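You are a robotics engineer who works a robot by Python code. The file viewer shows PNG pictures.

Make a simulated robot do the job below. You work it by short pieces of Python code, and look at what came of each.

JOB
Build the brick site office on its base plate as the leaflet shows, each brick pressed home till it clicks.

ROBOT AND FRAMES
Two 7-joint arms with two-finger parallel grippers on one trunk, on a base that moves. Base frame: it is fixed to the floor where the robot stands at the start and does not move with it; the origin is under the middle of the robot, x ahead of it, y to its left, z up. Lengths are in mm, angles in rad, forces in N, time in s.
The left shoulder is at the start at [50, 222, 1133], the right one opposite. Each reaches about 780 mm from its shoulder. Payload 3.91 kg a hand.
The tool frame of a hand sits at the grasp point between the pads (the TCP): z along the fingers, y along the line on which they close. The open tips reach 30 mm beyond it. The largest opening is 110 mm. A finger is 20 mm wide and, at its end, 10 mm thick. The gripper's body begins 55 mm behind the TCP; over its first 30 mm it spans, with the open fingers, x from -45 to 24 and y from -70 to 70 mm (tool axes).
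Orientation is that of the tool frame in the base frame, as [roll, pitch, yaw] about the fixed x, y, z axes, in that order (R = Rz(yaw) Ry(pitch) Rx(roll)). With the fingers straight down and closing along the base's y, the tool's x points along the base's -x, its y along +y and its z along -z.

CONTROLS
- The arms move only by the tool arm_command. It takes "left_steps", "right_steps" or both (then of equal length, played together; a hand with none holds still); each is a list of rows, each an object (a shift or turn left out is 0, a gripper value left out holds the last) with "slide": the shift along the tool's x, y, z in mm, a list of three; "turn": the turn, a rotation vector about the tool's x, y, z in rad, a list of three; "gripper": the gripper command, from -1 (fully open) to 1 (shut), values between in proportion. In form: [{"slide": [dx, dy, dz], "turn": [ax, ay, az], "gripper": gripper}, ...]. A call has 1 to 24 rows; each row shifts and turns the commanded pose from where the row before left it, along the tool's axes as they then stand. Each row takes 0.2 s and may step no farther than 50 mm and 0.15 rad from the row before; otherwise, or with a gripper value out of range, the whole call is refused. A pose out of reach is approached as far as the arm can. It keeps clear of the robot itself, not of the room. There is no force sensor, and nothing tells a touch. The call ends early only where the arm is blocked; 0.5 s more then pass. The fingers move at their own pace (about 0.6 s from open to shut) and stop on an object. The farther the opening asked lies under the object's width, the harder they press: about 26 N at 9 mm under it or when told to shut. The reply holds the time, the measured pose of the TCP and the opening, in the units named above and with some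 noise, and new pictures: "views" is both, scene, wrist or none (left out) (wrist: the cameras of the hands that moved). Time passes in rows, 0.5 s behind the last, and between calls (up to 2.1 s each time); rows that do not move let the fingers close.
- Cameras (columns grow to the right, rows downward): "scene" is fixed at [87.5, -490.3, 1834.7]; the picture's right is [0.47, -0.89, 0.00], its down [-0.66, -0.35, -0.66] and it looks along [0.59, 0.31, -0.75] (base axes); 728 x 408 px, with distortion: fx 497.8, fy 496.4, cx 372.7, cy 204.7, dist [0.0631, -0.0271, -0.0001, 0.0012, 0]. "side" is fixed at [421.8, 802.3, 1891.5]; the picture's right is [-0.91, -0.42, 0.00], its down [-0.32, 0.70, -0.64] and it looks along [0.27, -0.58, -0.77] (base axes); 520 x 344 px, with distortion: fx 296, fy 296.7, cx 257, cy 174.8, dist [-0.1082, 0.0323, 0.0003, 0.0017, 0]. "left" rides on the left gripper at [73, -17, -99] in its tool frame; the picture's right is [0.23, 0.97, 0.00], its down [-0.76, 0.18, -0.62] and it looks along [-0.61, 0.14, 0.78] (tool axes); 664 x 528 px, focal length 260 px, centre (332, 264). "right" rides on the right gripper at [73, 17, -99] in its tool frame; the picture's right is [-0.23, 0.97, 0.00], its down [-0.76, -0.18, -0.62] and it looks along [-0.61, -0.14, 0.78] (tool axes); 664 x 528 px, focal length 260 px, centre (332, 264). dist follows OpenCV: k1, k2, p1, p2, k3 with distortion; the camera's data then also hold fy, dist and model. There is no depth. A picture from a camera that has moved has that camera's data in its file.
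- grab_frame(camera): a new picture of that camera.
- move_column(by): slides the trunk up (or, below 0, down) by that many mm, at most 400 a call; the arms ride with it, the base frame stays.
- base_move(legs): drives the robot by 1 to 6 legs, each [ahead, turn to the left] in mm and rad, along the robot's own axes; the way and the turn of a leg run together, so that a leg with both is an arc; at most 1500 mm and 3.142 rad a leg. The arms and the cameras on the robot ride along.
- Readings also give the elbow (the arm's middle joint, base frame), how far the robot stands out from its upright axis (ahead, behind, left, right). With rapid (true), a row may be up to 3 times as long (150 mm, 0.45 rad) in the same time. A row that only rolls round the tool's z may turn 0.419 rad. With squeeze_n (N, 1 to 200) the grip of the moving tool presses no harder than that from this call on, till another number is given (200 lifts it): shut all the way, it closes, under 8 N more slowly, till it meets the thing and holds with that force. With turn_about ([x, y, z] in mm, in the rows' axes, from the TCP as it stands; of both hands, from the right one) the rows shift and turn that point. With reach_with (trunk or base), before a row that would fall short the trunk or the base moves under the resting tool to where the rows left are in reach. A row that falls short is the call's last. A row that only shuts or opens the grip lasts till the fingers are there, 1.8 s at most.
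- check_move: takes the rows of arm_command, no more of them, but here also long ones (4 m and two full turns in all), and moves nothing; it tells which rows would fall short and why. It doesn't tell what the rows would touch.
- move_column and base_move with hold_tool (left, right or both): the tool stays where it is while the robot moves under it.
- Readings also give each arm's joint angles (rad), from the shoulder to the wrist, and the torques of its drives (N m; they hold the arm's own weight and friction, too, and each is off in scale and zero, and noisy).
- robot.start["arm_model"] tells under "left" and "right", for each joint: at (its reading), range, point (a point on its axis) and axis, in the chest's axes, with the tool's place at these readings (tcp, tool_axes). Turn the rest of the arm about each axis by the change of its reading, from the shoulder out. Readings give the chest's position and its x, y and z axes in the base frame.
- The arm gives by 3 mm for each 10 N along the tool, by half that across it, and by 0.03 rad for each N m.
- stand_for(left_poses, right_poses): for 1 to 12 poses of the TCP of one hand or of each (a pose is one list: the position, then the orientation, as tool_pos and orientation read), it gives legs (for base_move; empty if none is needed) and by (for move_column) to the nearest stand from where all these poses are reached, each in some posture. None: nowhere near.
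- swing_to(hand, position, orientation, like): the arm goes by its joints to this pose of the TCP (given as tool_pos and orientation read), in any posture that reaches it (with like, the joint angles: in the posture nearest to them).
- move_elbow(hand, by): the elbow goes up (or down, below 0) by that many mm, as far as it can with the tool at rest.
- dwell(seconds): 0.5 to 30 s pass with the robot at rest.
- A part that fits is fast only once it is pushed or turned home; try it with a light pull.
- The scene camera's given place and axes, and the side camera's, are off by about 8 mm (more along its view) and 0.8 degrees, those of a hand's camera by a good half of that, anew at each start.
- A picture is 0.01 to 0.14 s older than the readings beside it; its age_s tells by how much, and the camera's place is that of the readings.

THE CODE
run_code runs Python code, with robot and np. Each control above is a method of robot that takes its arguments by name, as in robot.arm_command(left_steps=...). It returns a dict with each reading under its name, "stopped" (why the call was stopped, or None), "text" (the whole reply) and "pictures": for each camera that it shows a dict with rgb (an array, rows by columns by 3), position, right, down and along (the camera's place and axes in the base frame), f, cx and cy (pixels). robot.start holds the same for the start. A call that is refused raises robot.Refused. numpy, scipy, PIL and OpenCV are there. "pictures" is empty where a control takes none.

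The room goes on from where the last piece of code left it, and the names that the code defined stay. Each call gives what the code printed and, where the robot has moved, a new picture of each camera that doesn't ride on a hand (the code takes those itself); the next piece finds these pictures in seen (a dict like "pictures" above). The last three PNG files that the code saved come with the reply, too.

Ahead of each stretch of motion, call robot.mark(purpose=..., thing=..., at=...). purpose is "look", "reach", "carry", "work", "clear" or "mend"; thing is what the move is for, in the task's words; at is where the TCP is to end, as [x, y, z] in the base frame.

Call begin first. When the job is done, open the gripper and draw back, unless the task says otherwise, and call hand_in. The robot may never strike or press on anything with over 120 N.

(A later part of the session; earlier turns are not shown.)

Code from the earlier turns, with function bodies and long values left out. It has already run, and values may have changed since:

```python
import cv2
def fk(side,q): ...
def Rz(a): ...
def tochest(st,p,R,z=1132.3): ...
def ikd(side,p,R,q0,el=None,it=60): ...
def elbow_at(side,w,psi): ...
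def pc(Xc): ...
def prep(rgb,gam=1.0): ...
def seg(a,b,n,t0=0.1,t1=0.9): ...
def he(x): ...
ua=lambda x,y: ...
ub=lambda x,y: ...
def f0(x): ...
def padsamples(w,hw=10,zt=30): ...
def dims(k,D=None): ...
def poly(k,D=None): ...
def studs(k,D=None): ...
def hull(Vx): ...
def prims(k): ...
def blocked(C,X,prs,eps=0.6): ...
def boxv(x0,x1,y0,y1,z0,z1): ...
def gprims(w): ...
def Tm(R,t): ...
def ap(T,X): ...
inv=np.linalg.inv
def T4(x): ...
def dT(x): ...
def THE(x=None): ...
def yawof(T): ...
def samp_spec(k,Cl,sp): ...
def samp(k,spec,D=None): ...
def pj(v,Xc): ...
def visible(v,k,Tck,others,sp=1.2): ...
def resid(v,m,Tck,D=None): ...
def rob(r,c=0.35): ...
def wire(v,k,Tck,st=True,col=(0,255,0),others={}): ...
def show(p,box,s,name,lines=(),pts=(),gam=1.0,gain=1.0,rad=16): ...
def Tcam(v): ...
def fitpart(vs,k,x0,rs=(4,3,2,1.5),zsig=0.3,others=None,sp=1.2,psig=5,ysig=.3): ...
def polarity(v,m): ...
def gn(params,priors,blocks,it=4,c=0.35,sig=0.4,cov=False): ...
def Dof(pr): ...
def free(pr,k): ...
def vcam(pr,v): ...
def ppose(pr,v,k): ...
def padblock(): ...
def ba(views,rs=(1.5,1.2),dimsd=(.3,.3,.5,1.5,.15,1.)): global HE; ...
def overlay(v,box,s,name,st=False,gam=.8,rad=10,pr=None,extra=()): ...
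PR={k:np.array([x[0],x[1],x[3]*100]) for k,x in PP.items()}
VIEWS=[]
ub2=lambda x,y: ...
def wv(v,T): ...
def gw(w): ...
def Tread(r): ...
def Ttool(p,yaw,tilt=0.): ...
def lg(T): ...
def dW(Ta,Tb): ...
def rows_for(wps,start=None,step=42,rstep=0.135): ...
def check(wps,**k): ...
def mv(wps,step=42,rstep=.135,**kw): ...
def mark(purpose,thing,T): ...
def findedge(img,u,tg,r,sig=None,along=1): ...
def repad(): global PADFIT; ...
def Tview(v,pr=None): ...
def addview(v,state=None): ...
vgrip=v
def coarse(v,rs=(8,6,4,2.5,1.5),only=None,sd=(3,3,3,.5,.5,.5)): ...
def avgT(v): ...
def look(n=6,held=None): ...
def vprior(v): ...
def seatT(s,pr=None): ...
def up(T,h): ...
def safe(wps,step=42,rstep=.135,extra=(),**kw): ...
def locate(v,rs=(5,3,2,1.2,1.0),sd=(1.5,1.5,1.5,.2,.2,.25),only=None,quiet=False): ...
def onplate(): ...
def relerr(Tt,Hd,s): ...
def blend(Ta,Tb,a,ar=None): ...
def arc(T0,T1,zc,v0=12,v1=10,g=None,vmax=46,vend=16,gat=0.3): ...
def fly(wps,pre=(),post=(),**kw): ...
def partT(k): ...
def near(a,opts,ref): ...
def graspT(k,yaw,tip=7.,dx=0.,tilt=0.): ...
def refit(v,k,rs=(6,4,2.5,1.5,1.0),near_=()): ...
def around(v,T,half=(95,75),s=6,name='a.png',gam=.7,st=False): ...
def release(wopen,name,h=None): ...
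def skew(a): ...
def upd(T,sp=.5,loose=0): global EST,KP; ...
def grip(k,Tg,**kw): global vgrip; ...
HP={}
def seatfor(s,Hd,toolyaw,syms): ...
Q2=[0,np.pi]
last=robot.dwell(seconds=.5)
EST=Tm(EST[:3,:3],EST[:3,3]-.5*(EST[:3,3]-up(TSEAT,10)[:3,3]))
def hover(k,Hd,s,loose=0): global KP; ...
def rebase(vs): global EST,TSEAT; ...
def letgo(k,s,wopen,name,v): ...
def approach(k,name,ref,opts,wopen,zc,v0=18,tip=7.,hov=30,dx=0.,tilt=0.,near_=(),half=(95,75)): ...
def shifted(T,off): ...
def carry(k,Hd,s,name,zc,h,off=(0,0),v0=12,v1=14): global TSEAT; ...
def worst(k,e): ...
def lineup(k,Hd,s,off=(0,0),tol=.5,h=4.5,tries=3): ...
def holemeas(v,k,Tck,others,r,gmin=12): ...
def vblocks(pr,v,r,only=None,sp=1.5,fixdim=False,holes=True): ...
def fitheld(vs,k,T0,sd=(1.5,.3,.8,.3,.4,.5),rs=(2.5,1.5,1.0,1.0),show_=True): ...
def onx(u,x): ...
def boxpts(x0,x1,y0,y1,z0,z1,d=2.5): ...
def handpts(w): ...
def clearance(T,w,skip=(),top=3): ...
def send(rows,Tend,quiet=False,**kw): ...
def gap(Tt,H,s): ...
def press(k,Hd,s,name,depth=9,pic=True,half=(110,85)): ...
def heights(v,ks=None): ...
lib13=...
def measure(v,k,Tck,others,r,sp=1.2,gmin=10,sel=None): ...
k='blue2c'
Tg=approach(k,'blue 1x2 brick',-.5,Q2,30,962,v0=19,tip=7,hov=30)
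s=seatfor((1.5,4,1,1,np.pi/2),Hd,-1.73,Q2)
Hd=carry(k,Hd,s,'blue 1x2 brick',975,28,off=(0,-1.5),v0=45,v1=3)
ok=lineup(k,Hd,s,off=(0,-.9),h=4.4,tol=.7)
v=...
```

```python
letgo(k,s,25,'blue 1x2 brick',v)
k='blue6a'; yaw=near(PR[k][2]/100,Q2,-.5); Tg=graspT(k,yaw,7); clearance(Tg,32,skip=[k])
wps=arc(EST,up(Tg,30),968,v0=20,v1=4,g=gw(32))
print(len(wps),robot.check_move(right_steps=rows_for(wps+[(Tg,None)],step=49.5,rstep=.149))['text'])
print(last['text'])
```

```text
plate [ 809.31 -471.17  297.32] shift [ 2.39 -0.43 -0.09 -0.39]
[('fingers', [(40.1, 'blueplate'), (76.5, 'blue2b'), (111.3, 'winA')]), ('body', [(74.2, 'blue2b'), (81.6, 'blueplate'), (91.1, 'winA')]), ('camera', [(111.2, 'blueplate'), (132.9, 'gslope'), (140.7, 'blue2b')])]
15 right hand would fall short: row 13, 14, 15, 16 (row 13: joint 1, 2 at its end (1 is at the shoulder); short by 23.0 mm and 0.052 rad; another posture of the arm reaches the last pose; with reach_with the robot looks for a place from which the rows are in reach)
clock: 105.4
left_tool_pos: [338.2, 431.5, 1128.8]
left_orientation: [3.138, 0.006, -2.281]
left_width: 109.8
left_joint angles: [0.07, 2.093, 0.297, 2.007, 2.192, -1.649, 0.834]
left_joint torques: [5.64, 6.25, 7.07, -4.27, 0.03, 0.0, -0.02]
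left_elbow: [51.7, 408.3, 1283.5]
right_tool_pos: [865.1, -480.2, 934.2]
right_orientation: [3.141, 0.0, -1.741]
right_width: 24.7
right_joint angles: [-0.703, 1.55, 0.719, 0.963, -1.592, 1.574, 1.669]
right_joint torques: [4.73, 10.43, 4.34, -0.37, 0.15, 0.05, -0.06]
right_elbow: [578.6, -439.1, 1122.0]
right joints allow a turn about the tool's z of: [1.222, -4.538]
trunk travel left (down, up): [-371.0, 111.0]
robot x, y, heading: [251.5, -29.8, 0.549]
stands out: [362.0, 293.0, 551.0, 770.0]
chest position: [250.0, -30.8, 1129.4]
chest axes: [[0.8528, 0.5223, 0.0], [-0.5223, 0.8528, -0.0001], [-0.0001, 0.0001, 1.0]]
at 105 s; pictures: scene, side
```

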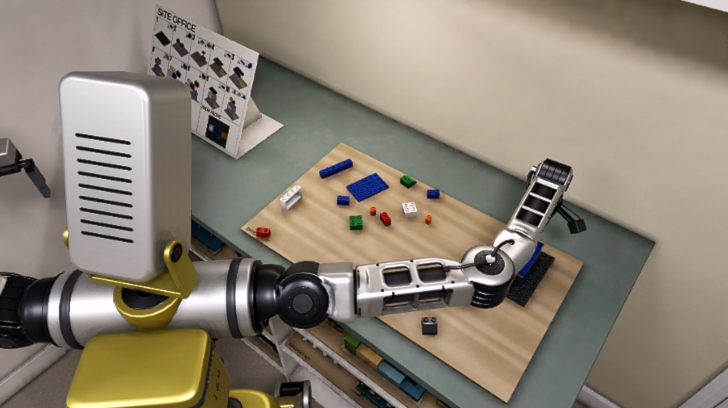

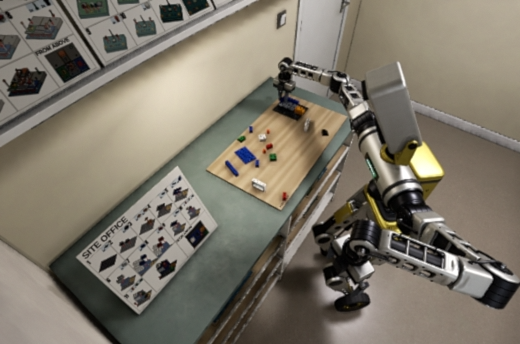

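```python
def stnow(): 
    c=last['chest position']; a=last['chest axes'][0]; return (c[0],c[1],np.arctan2(a[1],a[0])),c[2]
st,zc_=stnow()
def wfk(q):
    p,R,pts,_=fk('right',q); c=np.array([st[0],st[1],zc_]); return Rz(st[2])@p+c,Rz(st[2])@R,pts@Rz(st[2]).T+c
T1=up(EST,55); q0,e=ikd('right',*tochest(st,T1[:3,3],T1[:3,:3],zc_),np.array(last['right_joint angles'])); print(q0,e)
T2=up(Tg,70)
for psi in (-.5,-.25,0,.25):
    p_,R_=tochest(st,T2[:3,3],T2[:3,:3],zc_); q1,e=ikd('right',p_,R_,np.array([1.5,.8,-1.5,.9,-1.6,1.5,1.4]),elbow_at('right',p_+[0,0,190],psi)); print(psi,q1,e)
    for f_ in np.linspace(0,1,6):
        p,R,pts=wfk(q0+(q1-q0)*f_); print('   ',round(f_,1),(p+30*R[:,2]).round(0),'tilt',np.arccos(-R[2,2]).round(2),'elbow',pts[3].round(0))
```

```text
[-0.62  1.58  0.82  0.94 -1.68  1.73  1.66] 0.14907254214368215
-0.5 [ 1.42  0.44 -1.02  0.83 -2.01  1.83  1.38] 0.02143276516574186
    0.0 [ 864. -481.  960.] tilt 0.0 elbow [ 582. -437. 1136.]
    0.2 [ 823. -478.  863.] tilt 0.19 elbow [ 566. -441. 1071.]
    0.4 [ 821. -378.  777.] tilt 0.38 elbow [ 587. -400. 1008.]
    0.6 [ 849. -222.  759.] tilt 0.46 elbow [ 634. -324.  983.]
    0.8 [881. -66. 820.] tilt 0.34 elbow [ 682. -231. 1015.]
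code71:12: RuntimeWarning: invalid value encountered in arccos
  p,R,pts=wfk(q0+(q1-q0)*f_); print('   ',round(f_,1),(p+30*R[:,2]).round(0),'tilt',np.arccos(-R[2,2]).round(2),'elbow',pts[3].round(0))
    1.0 [901.  54. 944.] tilt nan elbow [ 701. -144. 1099.]
-0.25 [ 1.53  0.48 -1.3   0.83 -1.77  1.73  1.42] 0.03772697914355565
    0.0 [ 864. -481.  960.] tilt 0.0 elbow [ 582. -437. 1136.]
    0.2 [ 825. -470.  859.] tilt 0.2 elbow [ 568. -440. 1072.]
    0.4 [ 825. -360.  775.] tilt 0.41 elbow [ 591. -399. 1013.]
    0.6 [ 851. -200.  762.] tilt 0.48 elbow [ 640. -323.  993.]
    0.8 [878. -49. 824.] tilt 0.35 elbow [ 688. -233. 1032.]
    1.0 [901.  54. 944.] tilt nan elbow [ 704. -153. 1122.]
0 [ 1.64  0.49 -1.58  0.83 -1.54  1.63  1.42] 0.03545825173534017
    0.0 [ 864. -481.  960.] tilt 0.0 elbow [ 582. -437. 1136.]
    0.2 [ 827. -460.  853.] tilt 0.22 elbow [ 569. -439. 1072.]
    0.4 [ 828. -338.  770.] tilt 0.44 elbow [ 595. -396. 1014.]
    0.6 [ 849. -172.  761.] tilt 0.52 elbow [ 647. -319. 1000.]
    0.8 [872. -29. 826.] tilt 0.37 elbow [ 693. -231. 1048.]
    1.0 [901.  54. 944.] tilt nan elbow [ 704. -157. 1147.]
0.25 [ 1.75  0.47 -1.86  0.83 -1.32  1.53  1.41] 0.06964145834035494
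    0.0 [ 864. -481.  960.] tilt 0.0 elbow [ 582. -437. 1136.]
    0.2 [ 827. -450.  845.] tilt 0.25 elbow [ 570. -438. 1070.]
    0.4 [ 827. -314.  761.] tilt 0.49 elbow [ 600. -392. 1013.]
    0.6 [ 843. -141.  758.] tilt 0.57 elbow [ 653. -311. 1005.]
    0.8 [862.  -7. 825.] tilt 0.4 elbow [ 698. -223. 1063.]
    1.0 [901.  54. 944.] tilt nan elbow [ 701. -155. 1172.]
at 105 s; pictures: none, as the robot has not moved
```

```python
T1=up(EST,55); mark('reach','blue 1x6 brick',Tg)
safe([(up(EST,20),None,20),(T1,None,35)])
q0=np.array(last['right_joint angles']); el=fk('right',q0)[2][3]
q1=q0.copy(); q1[0]=1.5; q1[2]=q0[0]+q0[2]-1.5; q1[1]=np.pi/2; q1[3]=1.45
p,R,pts=wfk(q1); wr=pts[5]; T2=Ttool([wr[0],wr[1],T1[2,3]+3],-1.3)
q1,e=ikd('right',*tochest(st,T2[:3,3],T2[:3,:3],zc_),q1); print(q0,q1,e,T2[:3,3])
for f_ in np.linspace(0,1,9):
    p,R,pts=wfk(q0+(q1-q0)*f_); print('   ',round(f_,2),(p+30*R[:,2]).round(0),'tilt',np.arccos(min(1,-R[2,2])).round(2),'elbow',pts[3].round(0))
```

```text
t 106.3 pos [ 863.1 -480.2  989.4] read-aim [-1.09  0.5  -0.42  0.47 -0.78 -1.35] w 24.5 q [-0.59  1.57  0.81  0.95 -1.7   1.75  1.66] el [579.0, -438.7, 1133.5]
[-0.59  1.57  0.81  0.95 -1.7   1.75  1.66] [ 1.48  1.58 -1.3   1.46 -1.59  1.75  1.73] 0.003491878279084805 [ 845.19 -339.76  992.82]
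    0.0 [ 862. -482.  961.] tilt 0.0 elbow [ 581. -438. 1133.]
    0.12 [ 865. -463.  963.] tilt 0.01 elbow [ 581. -438. 1133.]
    0.25 [ 867. -445.  964.] tilt 0.01 elbow [ 581. -438. 1134.]
    0.38 [ 867. -427.  965.] tilt 0.01 elbow [ 581. -438. 1134.]
    0.5 [ 865. -409.  966.] tilt 0.01 elbow [ 581. -438. 1134.]
    0.62 [ 862. -391.  966.] tilt 0.01 elbow [ 580. -438. 1134.]
    0.75 [ 858. -374.  965.] tilt 0.01 elbow [ 580. -439. 1134.]
    0.88 [ 852. -357.  964.] tilt 0.01 elbow [ 579. -439. 1134.]
    1.0 [ 845. -340.  963.] tilt 0.0 elbow [ 579. -439. 1133.]
at 106 s; pictures: scene, side
```

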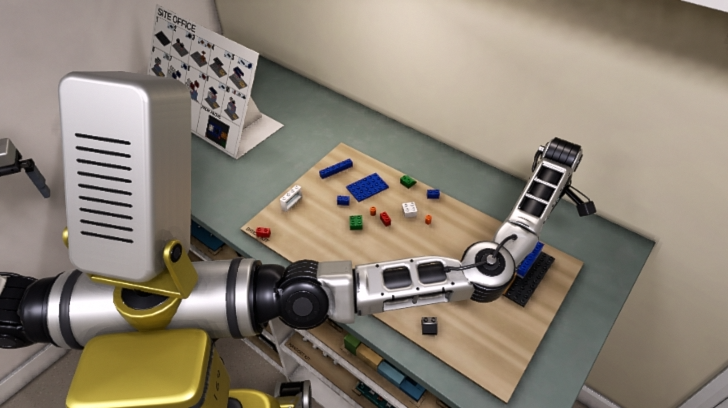

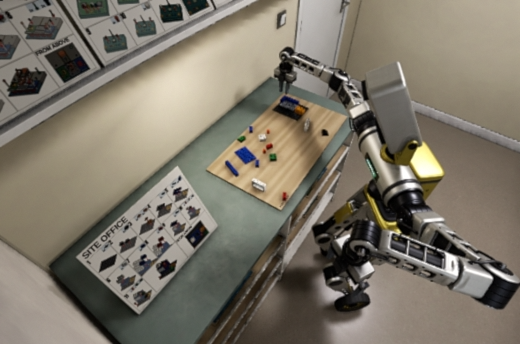

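```python
r=robot.swing_to(hand='right',position=[float(a) for a in T2[:3,3]],orientation=[float(np.pi),0.,-1.3],like=[float(a) for a in q1]); last=r
print(r['stopped'],r['clock'],dW(Tread(r),T2),r['right_joint angles'],r['right_elbow'])
EST=T2.copy(); KP=np.diag([.5,.5,.5,1,1,1.])
Tg=approach(k,'blue 1x6 brick',-.5,Q2,32,975,v0=0,tip=7,hov=30,half=(130,105))
```

```text
None 110.6 [-0.59  0.26  0.28  1.65 -2.23 -4.  ] [-0.564, 1.553, 0.757, 1.463, -1.607, 1.759, 1.728] [578.3, -440.0, 1127.6]
yaw -0.5346423679639046
Traceback (most recent call last):
  File "code73", line 5, in <module>
    Tg=approach(k,'blue 1x6 brick',-.5,Q2,32,975,v0=0,tip=7,hov=30,half=(130,105))
RuntimeError: right hand would fall short: row 9, 10, 11 (row 9: joint 1, 2 at its end (1 is at the shoulder); short by 29.0 mm and 0.052 rad; another posture of the arm reaches the last pose; with reach_with the robot looks for a place from which the rows are in reach)
at 111 s; pictures: scene, side
```

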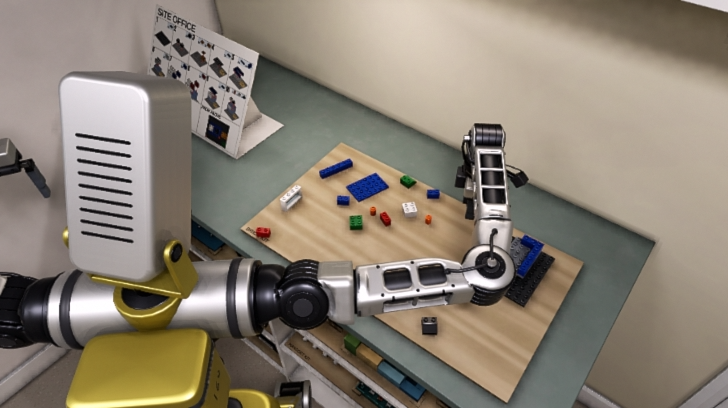

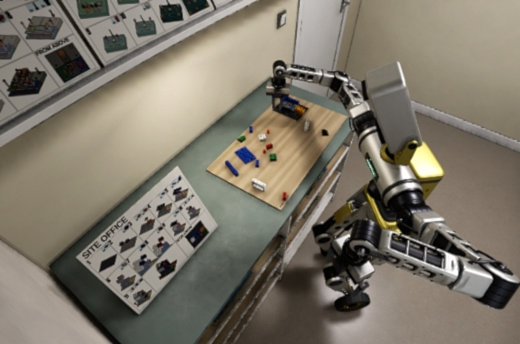

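```python
print(r['text'])
r=robot.move_elbow(hand='right',by=-65); last=r
print(r['stopped'],r['clock'],dW(Tread(r),EST),r['right_joint angles'],r['right_elbow'])
yaw=near(PR[k][2]/100,Q2,-.5); Tg=graspT(k,yaw,7)
wps=arc(EST,up(Tg,30),975,v0=0,v1=4,g=gw(32))
print(len(wps),robot.check_move(right_steps=rows_for(wps+[(Tg,None)],step=49.5,rstep=.149))['text'])
```

```text
clock: 110.6
left_tool_pos: [338.3, 431.4, 1128.7]
left_orientation: [3.138, 0.006, -2.281]
left_width: 109.8
left_joint angles: [0.07, 2.093, 0.297, 2.007, 2.192, -1.649, 0.834]
left_joint torques: [6.32, 5.67, 6.66, -4.12, 0.04, -0.03, -0.04]
left_elbow: [51.7, 408.3, 1283.5]
right_tool_pos: [844.6, -339.5, 993.1]
right_orientation: [-3.139, 0.001, -1.304]
right_width: 24.5
right_joint angles: [-0.564, 1.553, 0.757, 1.463, -1.607, 1.759, 1.728]
right_joint torques: [6.43, 10.7, 5.95, 0.03, 0.22, -0.05, 0.01]
right_elbow: [578.3, -440.0, 1127.6]
trunk travel left (down, up): [-371.0, 111.0]
robot x, y, heading: [251.4, -29.9, 0.549]
stands out: [406.0, 293.0, 551.0, 667.0]
chest position: [250.0, -30.9, 1129.4]
chest axes: [[0.8528, 0.5222, 0.0], [-0.5222, 0.8528, 0.0], [0.0, 0.0, 1.0]]
None 112.5 [ 0.61 -1.24 -0.62  1.12 -0.3  -2.  ] [0.283, 1.316, 0.19, 1.463, -1.894, 2.004, 1.682] [593.5, -418.4, 1066.6]
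11 every row is in reach
at 113 s; pictures: scene, side
```

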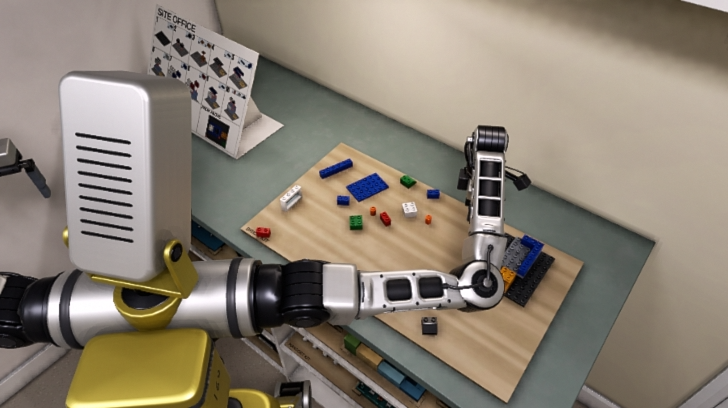

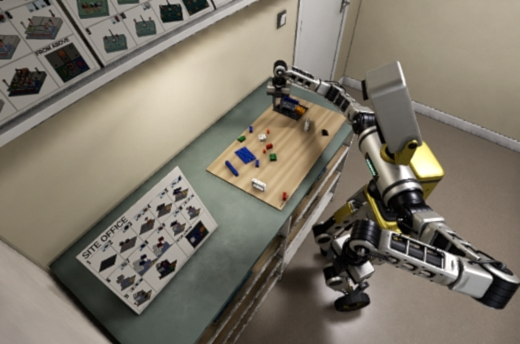

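```python
Tg=approach(k,'blue 1x6 brick',-.5,Q2,32,975,v0=0,tip=7,hov=30,half=(130,105))
```

```text
yaw -0.5346423679639046
t 115.2 pos [902.3  52.6 933.6] read-aim [ 1.73 -1.55 -0.29 -4.97  0.62  1.64] w 31.7 q [ 1.41  0.47 -1.2   0.84 -1.88  1.7   1.4 ] el [702.2, -151.4, 1092.2]
refit blue6a [899.54  54.41 -53.31] moved [-1.03  0.26  0.16] view [ 0.04 -0.01 -0.03 -0.   -0.04 -0.  ] {'blue6a': (176, 0.11), 'blue6a.': (71, 0.28)}
at 115 s; pictures: scene, side, c.png
```

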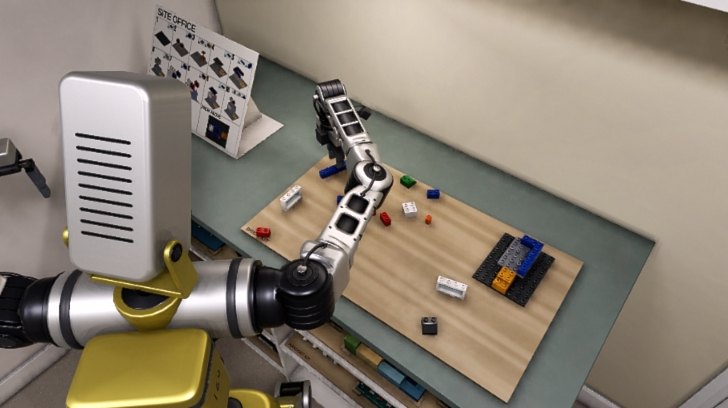

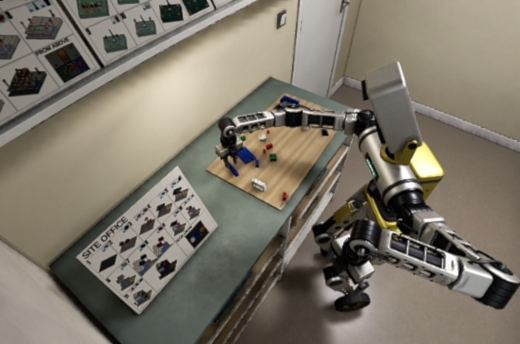

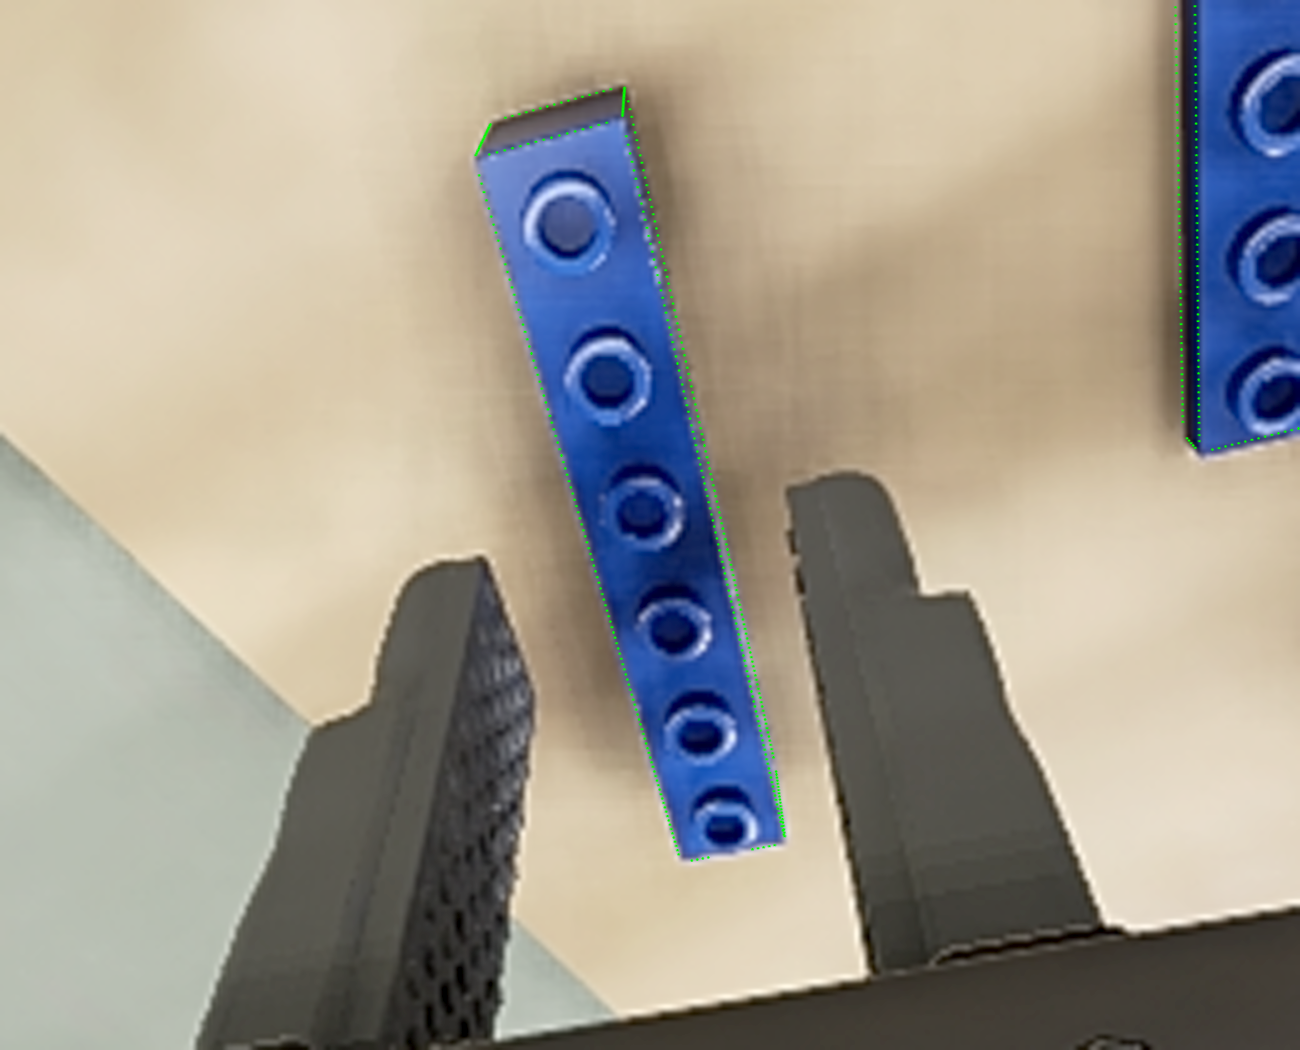

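```python
Hd=grip(k,Tg)
s=seatfor((4,2.5,1,1,0),Hd,-.16,Q2)
Hd=carry(k,Hd,s,'blue 1x6 brick',974,28,off=(0,-1.5),v0=18,v1=3)
```

```text
t 116.6 pos [900.3  55.5 904.5] read-aim [ 0.76  1.09  0.61 -4.97  0.62 -1.94] w 14.6 q [ 1.36  0.47 -1.21  0.84 -1.89  1.65  1.41] el [697.9, -152.2, 1082.5]
held blue6a corr [ 0.3  -0.14  0.39 -0.02  0.02 -0.44] sd [0.1  0.09 0.3  0.19 0.19 0.2 ] pos [ 0.3  -0.06 37.14] n 258 med 0.25
t 119.9 pos [ 825.5 -447.1  964.9] read-aim [-3.48  1.62  0.88  0.34 -0.1  -0.  ] w 14.5 q [ 1.22  1.75 -1.23  1.31 -1.51  1.59  0.28] el [538.3, -464.4, 1151.5]
view 55 [-0.82 -0.58 -0.26 -0.31 -0.24  0.14] sd [0.11 0.07 0.11 0.08 0.12 0.07] 1165 med 0.42 {'base': (351, 0.37), 'base.': (235, 0.48), 'blackB': (75, 0.31), 'yplate': (16, 0.21), 'grey': (16, 0.16), 'grey.': (62, 0.37), 'blue6b': (238, 0.4), 'blue6b.': (65, 0.44), 'blue2c': (89, 0.66), 'blue2c.': (18, 0.74)}
  measured [ 4.13 -2.92 29.24  1.88 -2.28 -0.17]  filtered [ 3.93 -2.93 29.2   0.3  -0.18 -0.2 ]
held blue6a corr [ 0.27 -0.18  0.35 -0.01  0.01 -0.34] sd [0.07 0.07 0.23 0.18 0.18 0.13] pos [ 0.28 -0.02 37.17] n 518 med 0.22
at 120 s; pictures: scene, side, b.png
```

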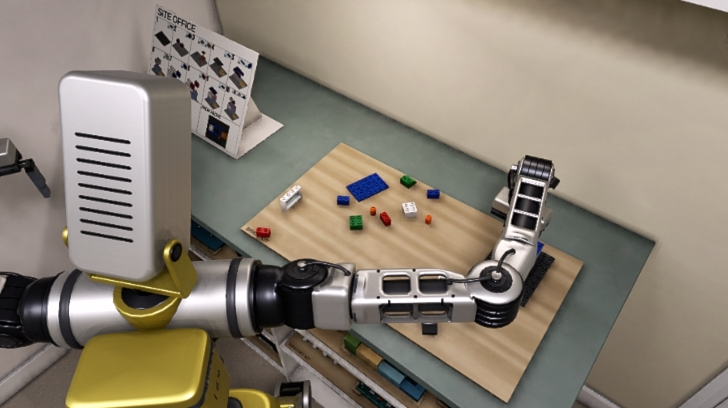

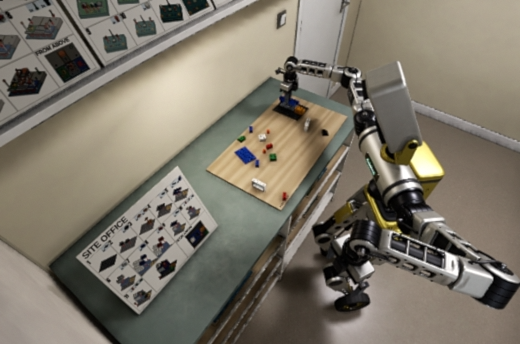

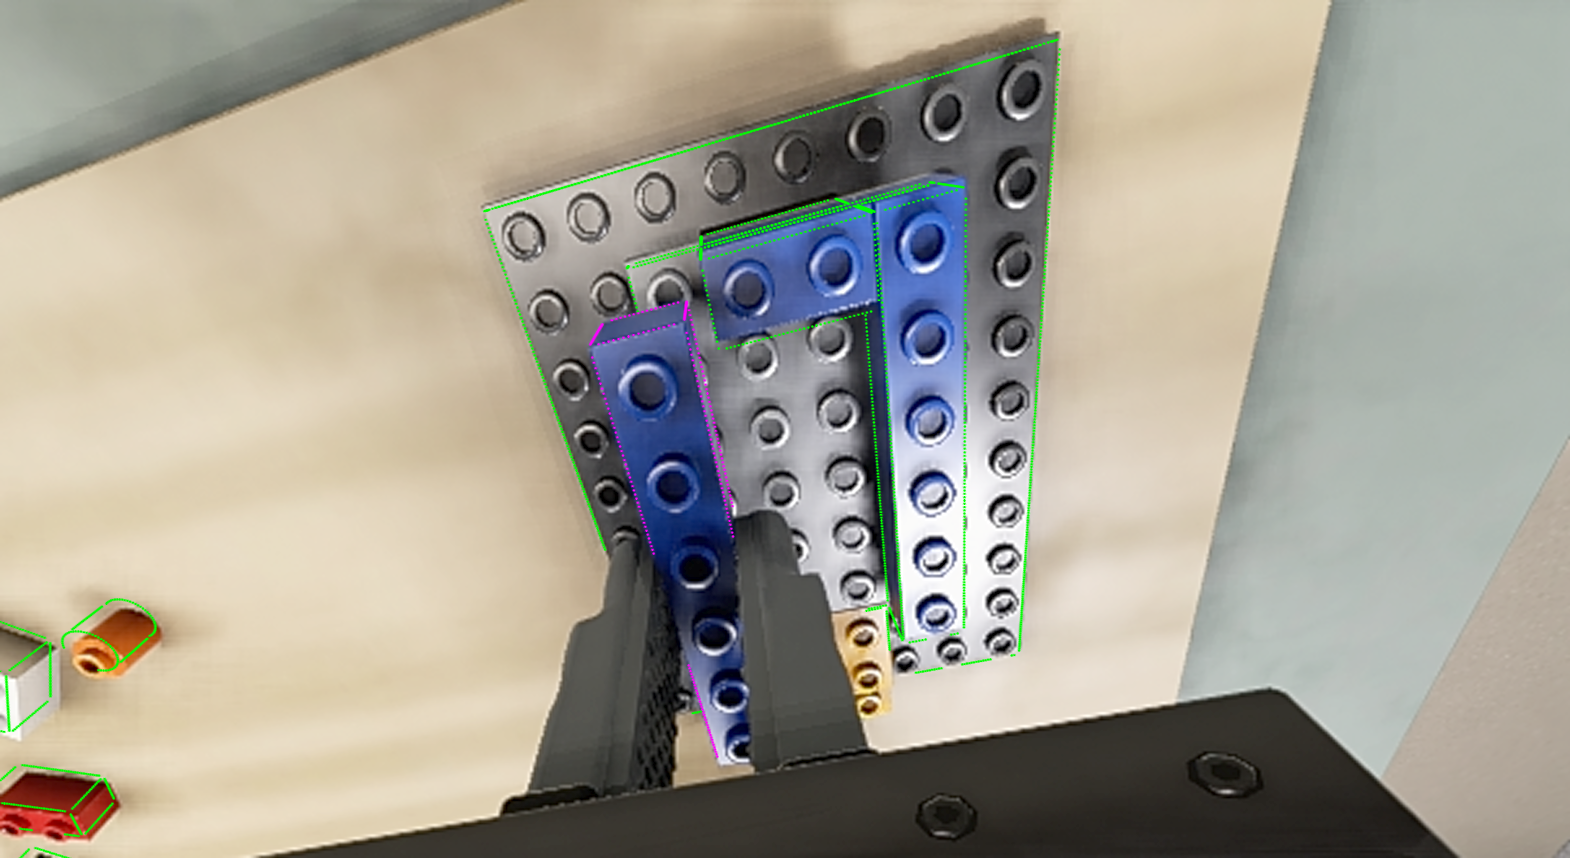

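```python
lib14=r'''
_locate=locate if '_locate' not in globals() else _locate
def gridstart(v,only,span=4.5):
    key='v'+v['id']; ci=inv(vcam(PR,v)); Ts={k:ci@ppose(PR,v,k) for k in v['state']}; oth=dict(Ts)
    if 'held' in v: oth[v['held'][0]]=inv(THE())@v['held'][1]
    Xs=[];Ds=[]
    for k in Ts:
        if only and k not in only: continue
        spec=visible(v,k,Ts[k],oth,2.0)
        if len(spec): X,Dd=samp(k,spec); Xs.append(ap(Ts[k],X)); Ds.append(Dd@Ts[k][:3,:3].T)
        m=holemeas(v,k,Ts[k],oth,1.2,gmin=-1)
        if m: Xs.append(ap(Ts[k],m['X'])); Ds.append(np.c_[-m['Cc'][:,1],m['Cc'][:,0],m['Cc'][:,2]]@Ts[k][:3,:3].T)
    X=np.vstack(Xs); Dd=np.vstack(Ds); u=pc(X); tg=pc(X+.3*Dd)-u; tg/=np.linalg.norm(tg,axis=1)[:,None]+1e-9; n=np.c_[-tg[:,1],tg[:,0]]
    im=np.sqrt(v['rgb'].astype(np.float32)); gx=cv2.Sobel(im,-1,1,0); gy=cv2.Sobel(im,-1,0,1); Xt=ap(THE(),X); Ci=inv(THE()); best=[]
    for dx in np.arange(-span,span+.1,.5):
        for dy in np.arange(-span,span+.1,.5):
            q=pc(ap(Ci,Xt-[dx,dy,0])).astype(np.float32); a=cv2.remap(gx,q[:,:1],q[:,1:],cv2.INTER_LINEAR)[:,0]; b=cv2.remap(gy,q[:,:1],q[:,1:],cv2.INTER_LINEAR)[:,0]
            best.append((np.minimum(np.linalg.norm(a*n[:,:1]+b*n[:,1:],axis=1),20).mean(),dx,dy))
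    s,dx,dy=max(best); PR[key][:2]+=[dx,dy]
def locate(v,rs=(2,1.5,1.2,1.0),sd=(2,2,1.5,.2,.2,.4),only=None,quiet=False):
    gridstart(v,only); return _locate(v,rs=rs,sd=sd,only=only,quiet=quiet)
'''
open('lib14.py','w').write(lib14); exec(lib14)
v=VIEWS[-1]; PR['v'+v['id']][:]=0
Tt=locate(v,only=onplate()); Hd=fitheld([v,vgrip],k,*HP[k]); TSEAT=seatT(s)@inv(Hd); print(relerr(Tt,Hd,s))
KP[:3,:3]+=np.eye(3)*9; KP[5,5]+=4; upd(Tt,.35); print(relerr(EST,Hd,s))
overlay(v,(230,0,530,300),4.5,'b.png',gam=.7)
```

```text
view 55 [-2.32 -0.58 -0.25 -0.3   0.01  0.23] sd [0.08 0.07 0.1  0.08 0.09 0.06] 1262 med 0.25 {'base': (334, 0.24), 'base.': (273, 0.29), 'blackB': (73, 0.1), 'yplate': (18, 0.28), 'grey': (18, 0.15), 'grey.': (72, 0.18), 'blue6b': (259, 0.32), 'blue6b.': (70, 0.2), 'blue2c': (122, 0.27), 'blue2c.': (23, 0.41)}
held blue6a corr [ 0.27 -0.18  0.35 -0.01  0.01 -0.34] sd [0.07 0.07 0.23 0.18 0.18 0.13] pos [ 0.28 -0.02 37.17] n 518 med 0.22
[ 5.57 -2.87 29.19  1.6   0.26 -0.05]
[ 5.56 -2.92 29.19  0.25 -0.09  0.13]
at 120 s; pictures: b.png
```

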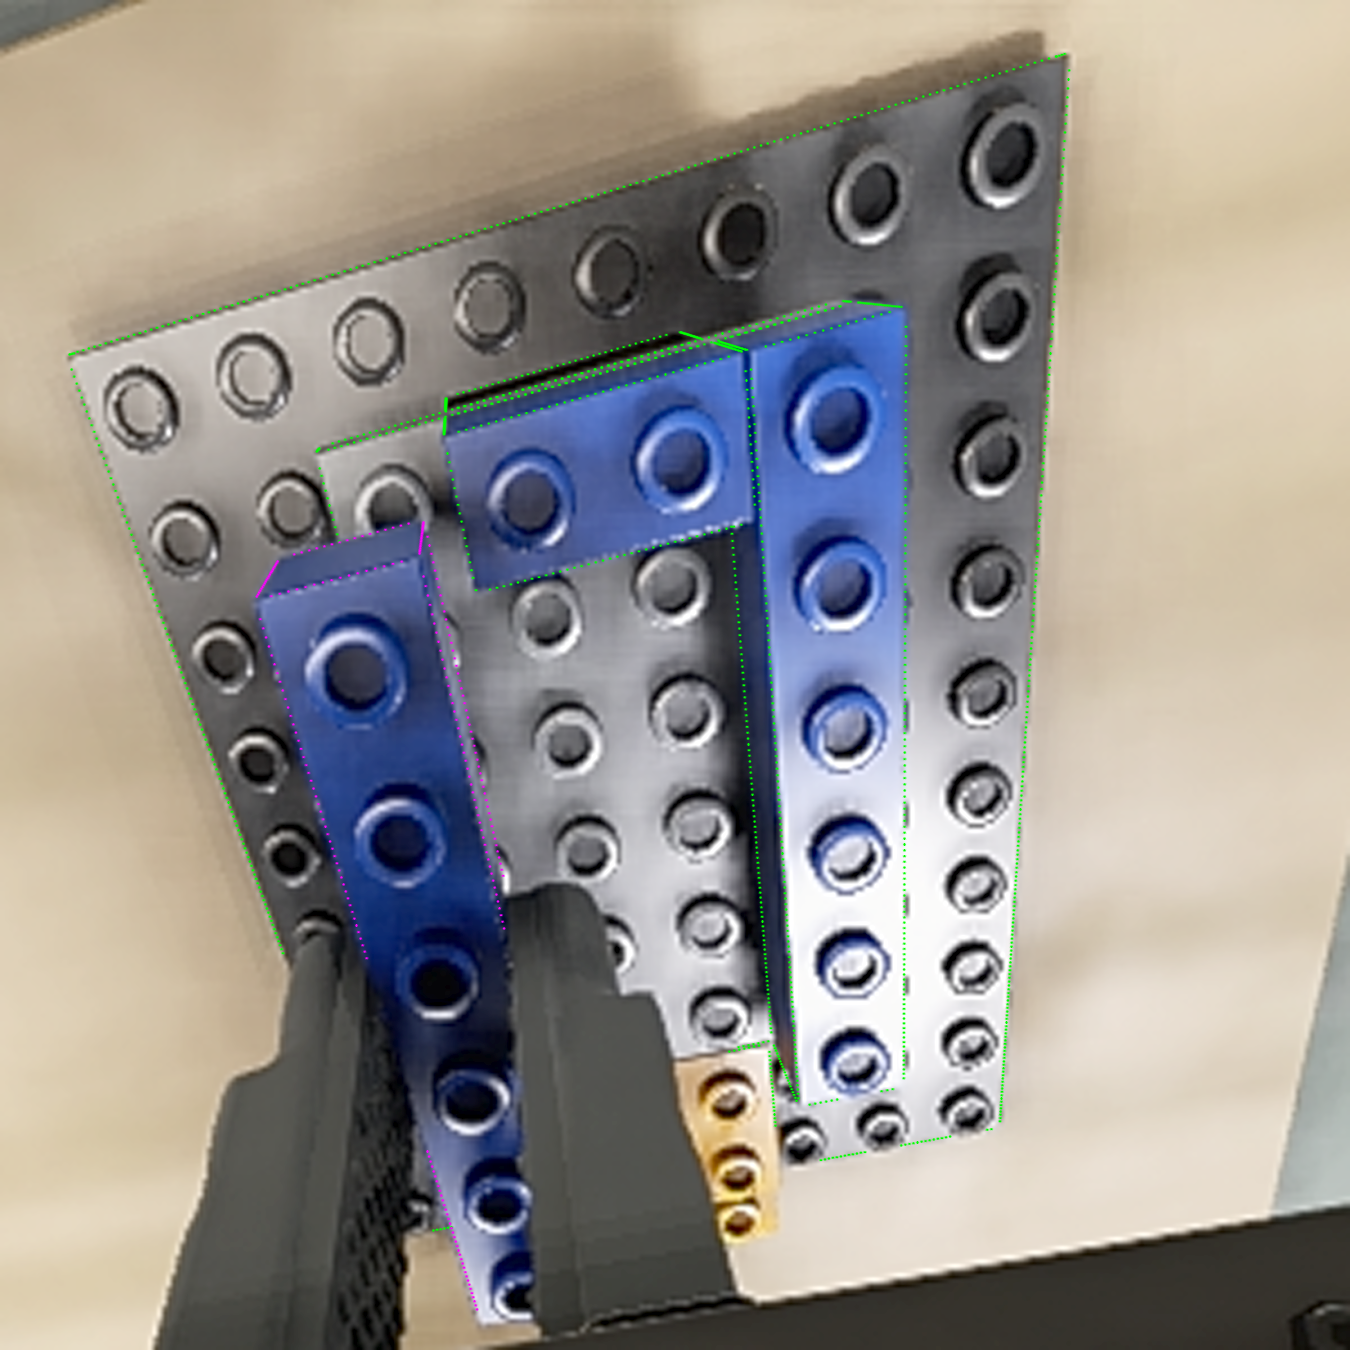

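```python
ok=lineup(k,Hd,s,off=(0,-.8),h=4.4,tol=.7); print(ok)
if ok: v,Tt=press(k,Hd,s,'blue 1x6 brick',depth=9.5,half=(130,125)); heights(v)
```

```text
t 120.9 pos [ 832.5 -449.2  940.4] read-aim [ 3.6   0.16 -0.05  0.17 -2.17  0.94] w 14.5 q [ 1.19  1.73 -1.28  1.28 -1.49  1.5   0.27] el [544.5, -463.8, 1145.4]
view 56 [-2.25 -0.16  0.36 -0.13 -0.29 -0.23] sd [0.06 0.05 0.08 0.07 0.1  0.06] 979 med 0.25 {'base': (204, 0.17), 'base.': (224, 0.25), 'blackB': (66, 0.11), 'grey.': (24, 0.16), 'blue6b': (245, 0.3), 'blue6b.': (72, 0.19), 'blue2c': (122, 0.37), 'blue2c.': (22, 0.36)}
  measured [-1.13 -1.03  4.25  0.8   0.35  4.78]  filtered [-0.88 -1.01  4.29  0.04  0.08  2.11]
t 121.3 pos [ 830.4 -449.8  940.2] read-aim [ 1.63  0.35 -0.05 -0.15 -4.14  3.94] w 14.5 q [ 1.19  1.74 -1.28  1.28 -1.49  1.5   0.27] el [542.3, -459.5, 1149.1]
view 57 [-2.11 -0.87  0.38 -0.17 -0.2  -0.16] sd [0.06 0.04 0.08 0.07 0.1  0.06] 988 med 0.24 {'base': (204, 0.16), 'base.': (222, 0.23), 'blackB': (70, 0.11), 'grey': (6, 0.22), 'grey.': (24, 0.22), 'blue6b': (245, 0.29), 'blue6b.': (72, 0.2), 'blue2c': (122, 0.39), 'blue2c.': (23, 0.39)}
  measured [-0.44 -0.9   4.18  0.93  1.08  4.62]  filtered [-0.31 -0.71  4.18  0.05  0.08  1.43]
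t 121.7 pos [ 830.9 -450.1  939.8] read-aim [ 2.13  0.05 -0.45  3.46 -0.68  2.95] w 14.5 q [ 1.19  1.74 -1.28  1.28 -1.49  1.5   0.26] el [542.4, -462.8, 1147.5]
view 58 [-1.55 -1.26 -0.42 -0.35 -0.1  -0.36] sd [0.05 0.05 0.08 0.07 0.09 0.06] 996 med 0.24 {'base': (205, 0.17), 'base.': (224, 0.25), 'blackB': (72, 0.07), 'grey': (6, 0.21), 'grey.': (24, 0.26), 'blue6b': (247, 0.27), 'blue6b.': (72, 0.17), 'blue2c': (122, 0.37), 'blue2c.': (24, 0.35)}
  measured [-0.07 -0.48  4.26  0.77 -1.63  5.97]  filtered [-0.1  -0.38  4.25  0.05 -0.11  1.43]
t 122.1 pos [ 831.3 -451.9  938.6] read-aim [ 2.53 -1.75 -1.65  0.5  -0.2  -7.06] w 14.5 q [ 1.19  1.74 -1.28  1.28 -1.49  1.5   0.27] el [542.0, -458.4, 1146.4]
view 59 [-2.6  -1.45 -0.42 -0.2  -0.23 -0.76] sd [0.06 0.05 0.08 0.07 0.1  0.06] 990 med 0.26 {'base': (205, 0.22), 'base.': (225, 0.26), 'blackB': (74, 0.08), 'grey.': (24, 0.18), 'blue6b': (246, 0.3), 'blue6b.': (72, 0.15), 'blue2c': (122, 0.4), 'blue2c.': (22, 0.5)}
  measured [-0.03  0.14  3.57  1.06 -2.4   1.92]  filtered [-0.09  0.08  3.72  0.06 -0.15  0.38]
True
t 123.6 pos [ 831.1 -450.8  937. ] read-aim [ 2.33 -0.65 10.45  2.45 -6.61 -7.04] w 14.5 q [ 1.18  1.74 -1.29  1.27 -1.48  1.48  0.27] el [542.0, -458.4, 1146.4]
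view 60 [-2.18 -0.58  0.61  0.07  0.01 -0.45] sd [0.05 0.04 0.08 0.07 0.09 0.06] 1108 med 0.31 {'base': (339, 0.34), 'base.': (221, 0.37), 'blackB': (71, 0.24), 'grey': (6, 0.28), 'grey.': (24, 0.25), 'blue6b': (244, 0.24), 'blue6b.': (59, 0.23), 'blue2c': (121, 0.35), 'blue2c.': (23, 0.38)}
  by the old grip [-0.21  0.08  0.14 -3.31  6.99 -2.86] gap -0.25
held blue6a corr [ 0.11 -0.13  0.66  0.02 -0.17 -0.11] sd [0.12 0.12 0.39 0.45 0.39 0.16] pos [ 0.39  0.11 36.52] n 227 med 0.26
  refitted [-0.32  0.21  0.8  -3.51  8.68 -3.95] gap 0.17
    blackB dz -0.31 +- 0.99 tilt [-0.2 -0.5] n 70
    grey dz -0.26 +- 0.35 tilt [-0.5 -0.1] n 34
    blue6b dz -0.87 +- 0.23 tilt [-5.2  5.3] n 350
    blue2c dz -1.07 +- 0.31 tilt [ 7.  -1.6] n 200
at 124 s; pictures: scene, side, a.png
```

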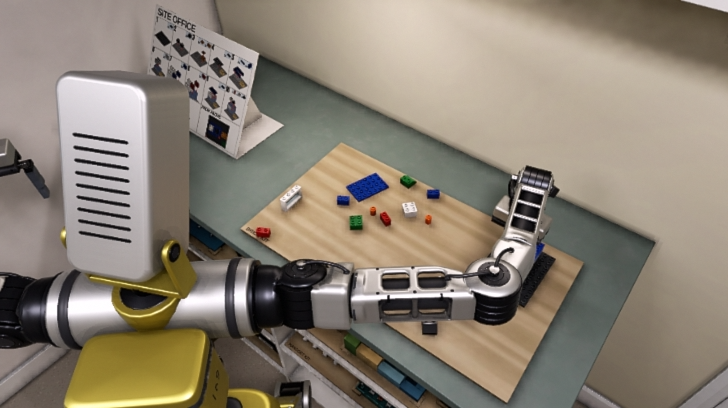

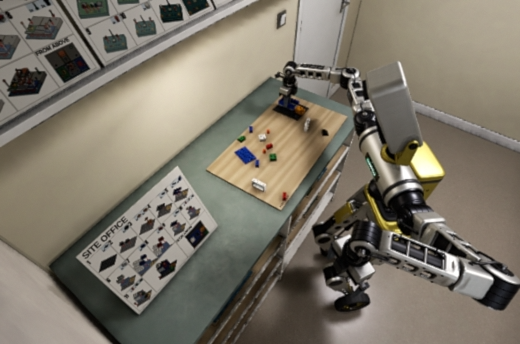

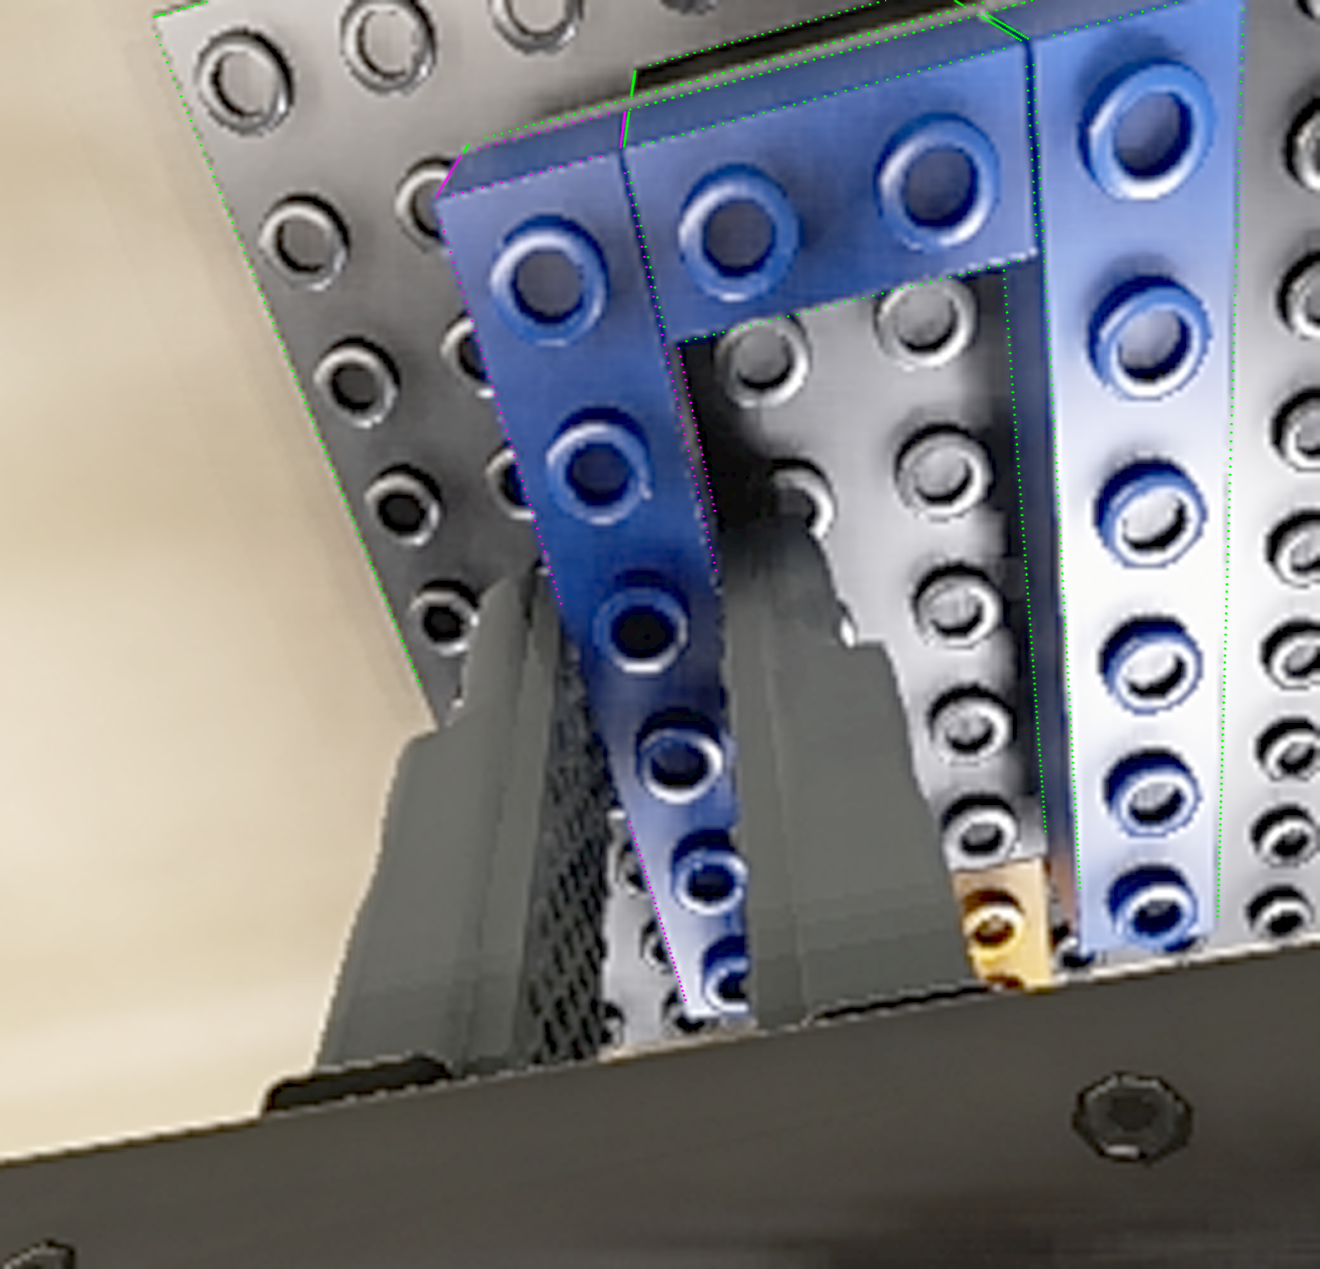

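```python
lib13=lib13.replace("ok&=~(hor&facing&(sep>.25)&(sep<2.5))","ok&=~(hor&((facing&(sep<2.5))|((sep<1.0)&(k=='base'))))"); exec(lib13); open('lib13.py','w').write(lib13)
for vv in (VIEWS[-2],VIEWS[-1]):
    for only in (onplate(),['base','blackB','grey'],['blue6b','blue2c']):
        Tt_=_locate(vv,rs=(1.5,1.2,1.,1.),sd=(4,4,2.5,.3,.3,.8),only=only); print('    ',relerr(Tt_,Hd,s),gap(Tt_,Hd,s))
Tt=_locate(v,rs=(1.5,1.2,1.,1.),sd=(4,4,2.5,.3,.3,.8),only=onplate(),quiet=True); heights(v)
bl=vblocks(PR,v,1.2,only=onplate(),fixdim=True,sp=1.2)
show(v,(230,0,480,150),6,'b.png',pts=[(b[1].m['e'],(255,0,0) if b[1].m['k'][-1]=='.' else (0,255,0)) for b in bl]+[(pc(ap(inv(vcam(PR,v))@ppose(PR,v,b[1].m['k'].rstrip('.')),b[1].m['X'])),(255,255,0)) for b in bl],gam=.7,rad=12)
```

```text
view 59 [-2.55 -1.48 -0.45 -0.26 -0.35 -0.84] sd [0.06 0.05 0.08 0.07 0.1  0.06] 988 med 0.25 {'base': (205, 0.19), 'base.': (223, 0.26), 'blackB': (74, 0.07), 'grey.': (24, 0.18), 'blue6b': (246, 0.27), 'blue6b.': (72, 0.19), 'blue2c': (121, 0.42), 'blue2c.': (23, 0.49)}
     [-0.04  0.14  3.6   1.67 -3.59  2.65] 3.49
view 59 [-2.58 -1.25 -0.51 -0.03 -0.3  -0.9 ] sd [0.1  0.15 0.11 0.17 0.16 0.07] 526 med 0.19 {'base': (205, 0.19), 'base.': (223, 0.26), 'blackB': (74, 0.08), 'grey.': (24, 0.16)}
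     [-0.03  0.28  3.66 -0.61 -3.13  3.34] 3.51
view 59 [-2.53 -1.49 -0.57 -0.05 -0.33 -0.51] sd [0.09 0.08 0.22 0.26 0.21 0.11] 459 med 0.3 {'blue6b': (244, 0.26), 'blue6b.': (72, 0.23), 'blue2c': (121, 0.39), 'blue2c.': (22, 0.43)}
     [-0.06  0.06  3.72 -0.4  -3.38 -0.59] 3.59
view 60 [-2.24 -0.54  0.63  0.01 -0.26 -0.75] sd [0.05 0.04 0.08 0.07 0.1  0.06] 969 med 0.24 {'base': (200, 0.21), 'base.': (225, 0.25), 'blackB': (71, 0.07), 'grey': (6, 0.37), 'grey.': (24, 0.15), 'blue6b': (242, 0.25), 'blue6b.': (59, 0.26), 'blue2c': (120, 0.37), 'blue2c.': (22, 0.47)}
     [-0.05  0.14  0.12 -2.7   4.3   0.19] -0.02
view 60 [-2.26 -0.49  0.57  0.02 -0.27 -0.89] sd [0.1  0.13 0.11 0.17 0.16 0.07] 526 med 0.18 {'base': (200, 0.18), 'base.': (225, 0.25), 'blackB': (71, 0.06), 'grey': (6, 0.46), 'grey.': (24, 0.16)}
     [-0.03  0.19  0.18 -2.74  4.2   1.58] 0.06
view 60 [-2.17 -0.6   0.5  -0.01 -0.32 -0.51] sd [0.09 0.08 0.22 0.26 0.21 0.11] 443 med 0.27 {'blue6b': (242, 0.2), 'blue6b.': (59, 0.27), 'blue2c': (120, 0.34), 'blue2c.': (22, 0.39)}
     [-0.1   0.09  0.26 -2.51  3.74 -2.22] 0.05
    blackB dz -0.24 +- 0.68 tilt [ 2.7 -0.6] n 106
    grey dz -0.13 +- 0.34 tilt [-0.3 -0. ] n 34
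    blue6b dz -0.89 +- 0.22 tilt [-5.2  5.3] n 351
    blue2c dz -1.08 +- 0.31 tilt [ 7.8 -4.1] n 201
at 124 s; pictures: b.png
```

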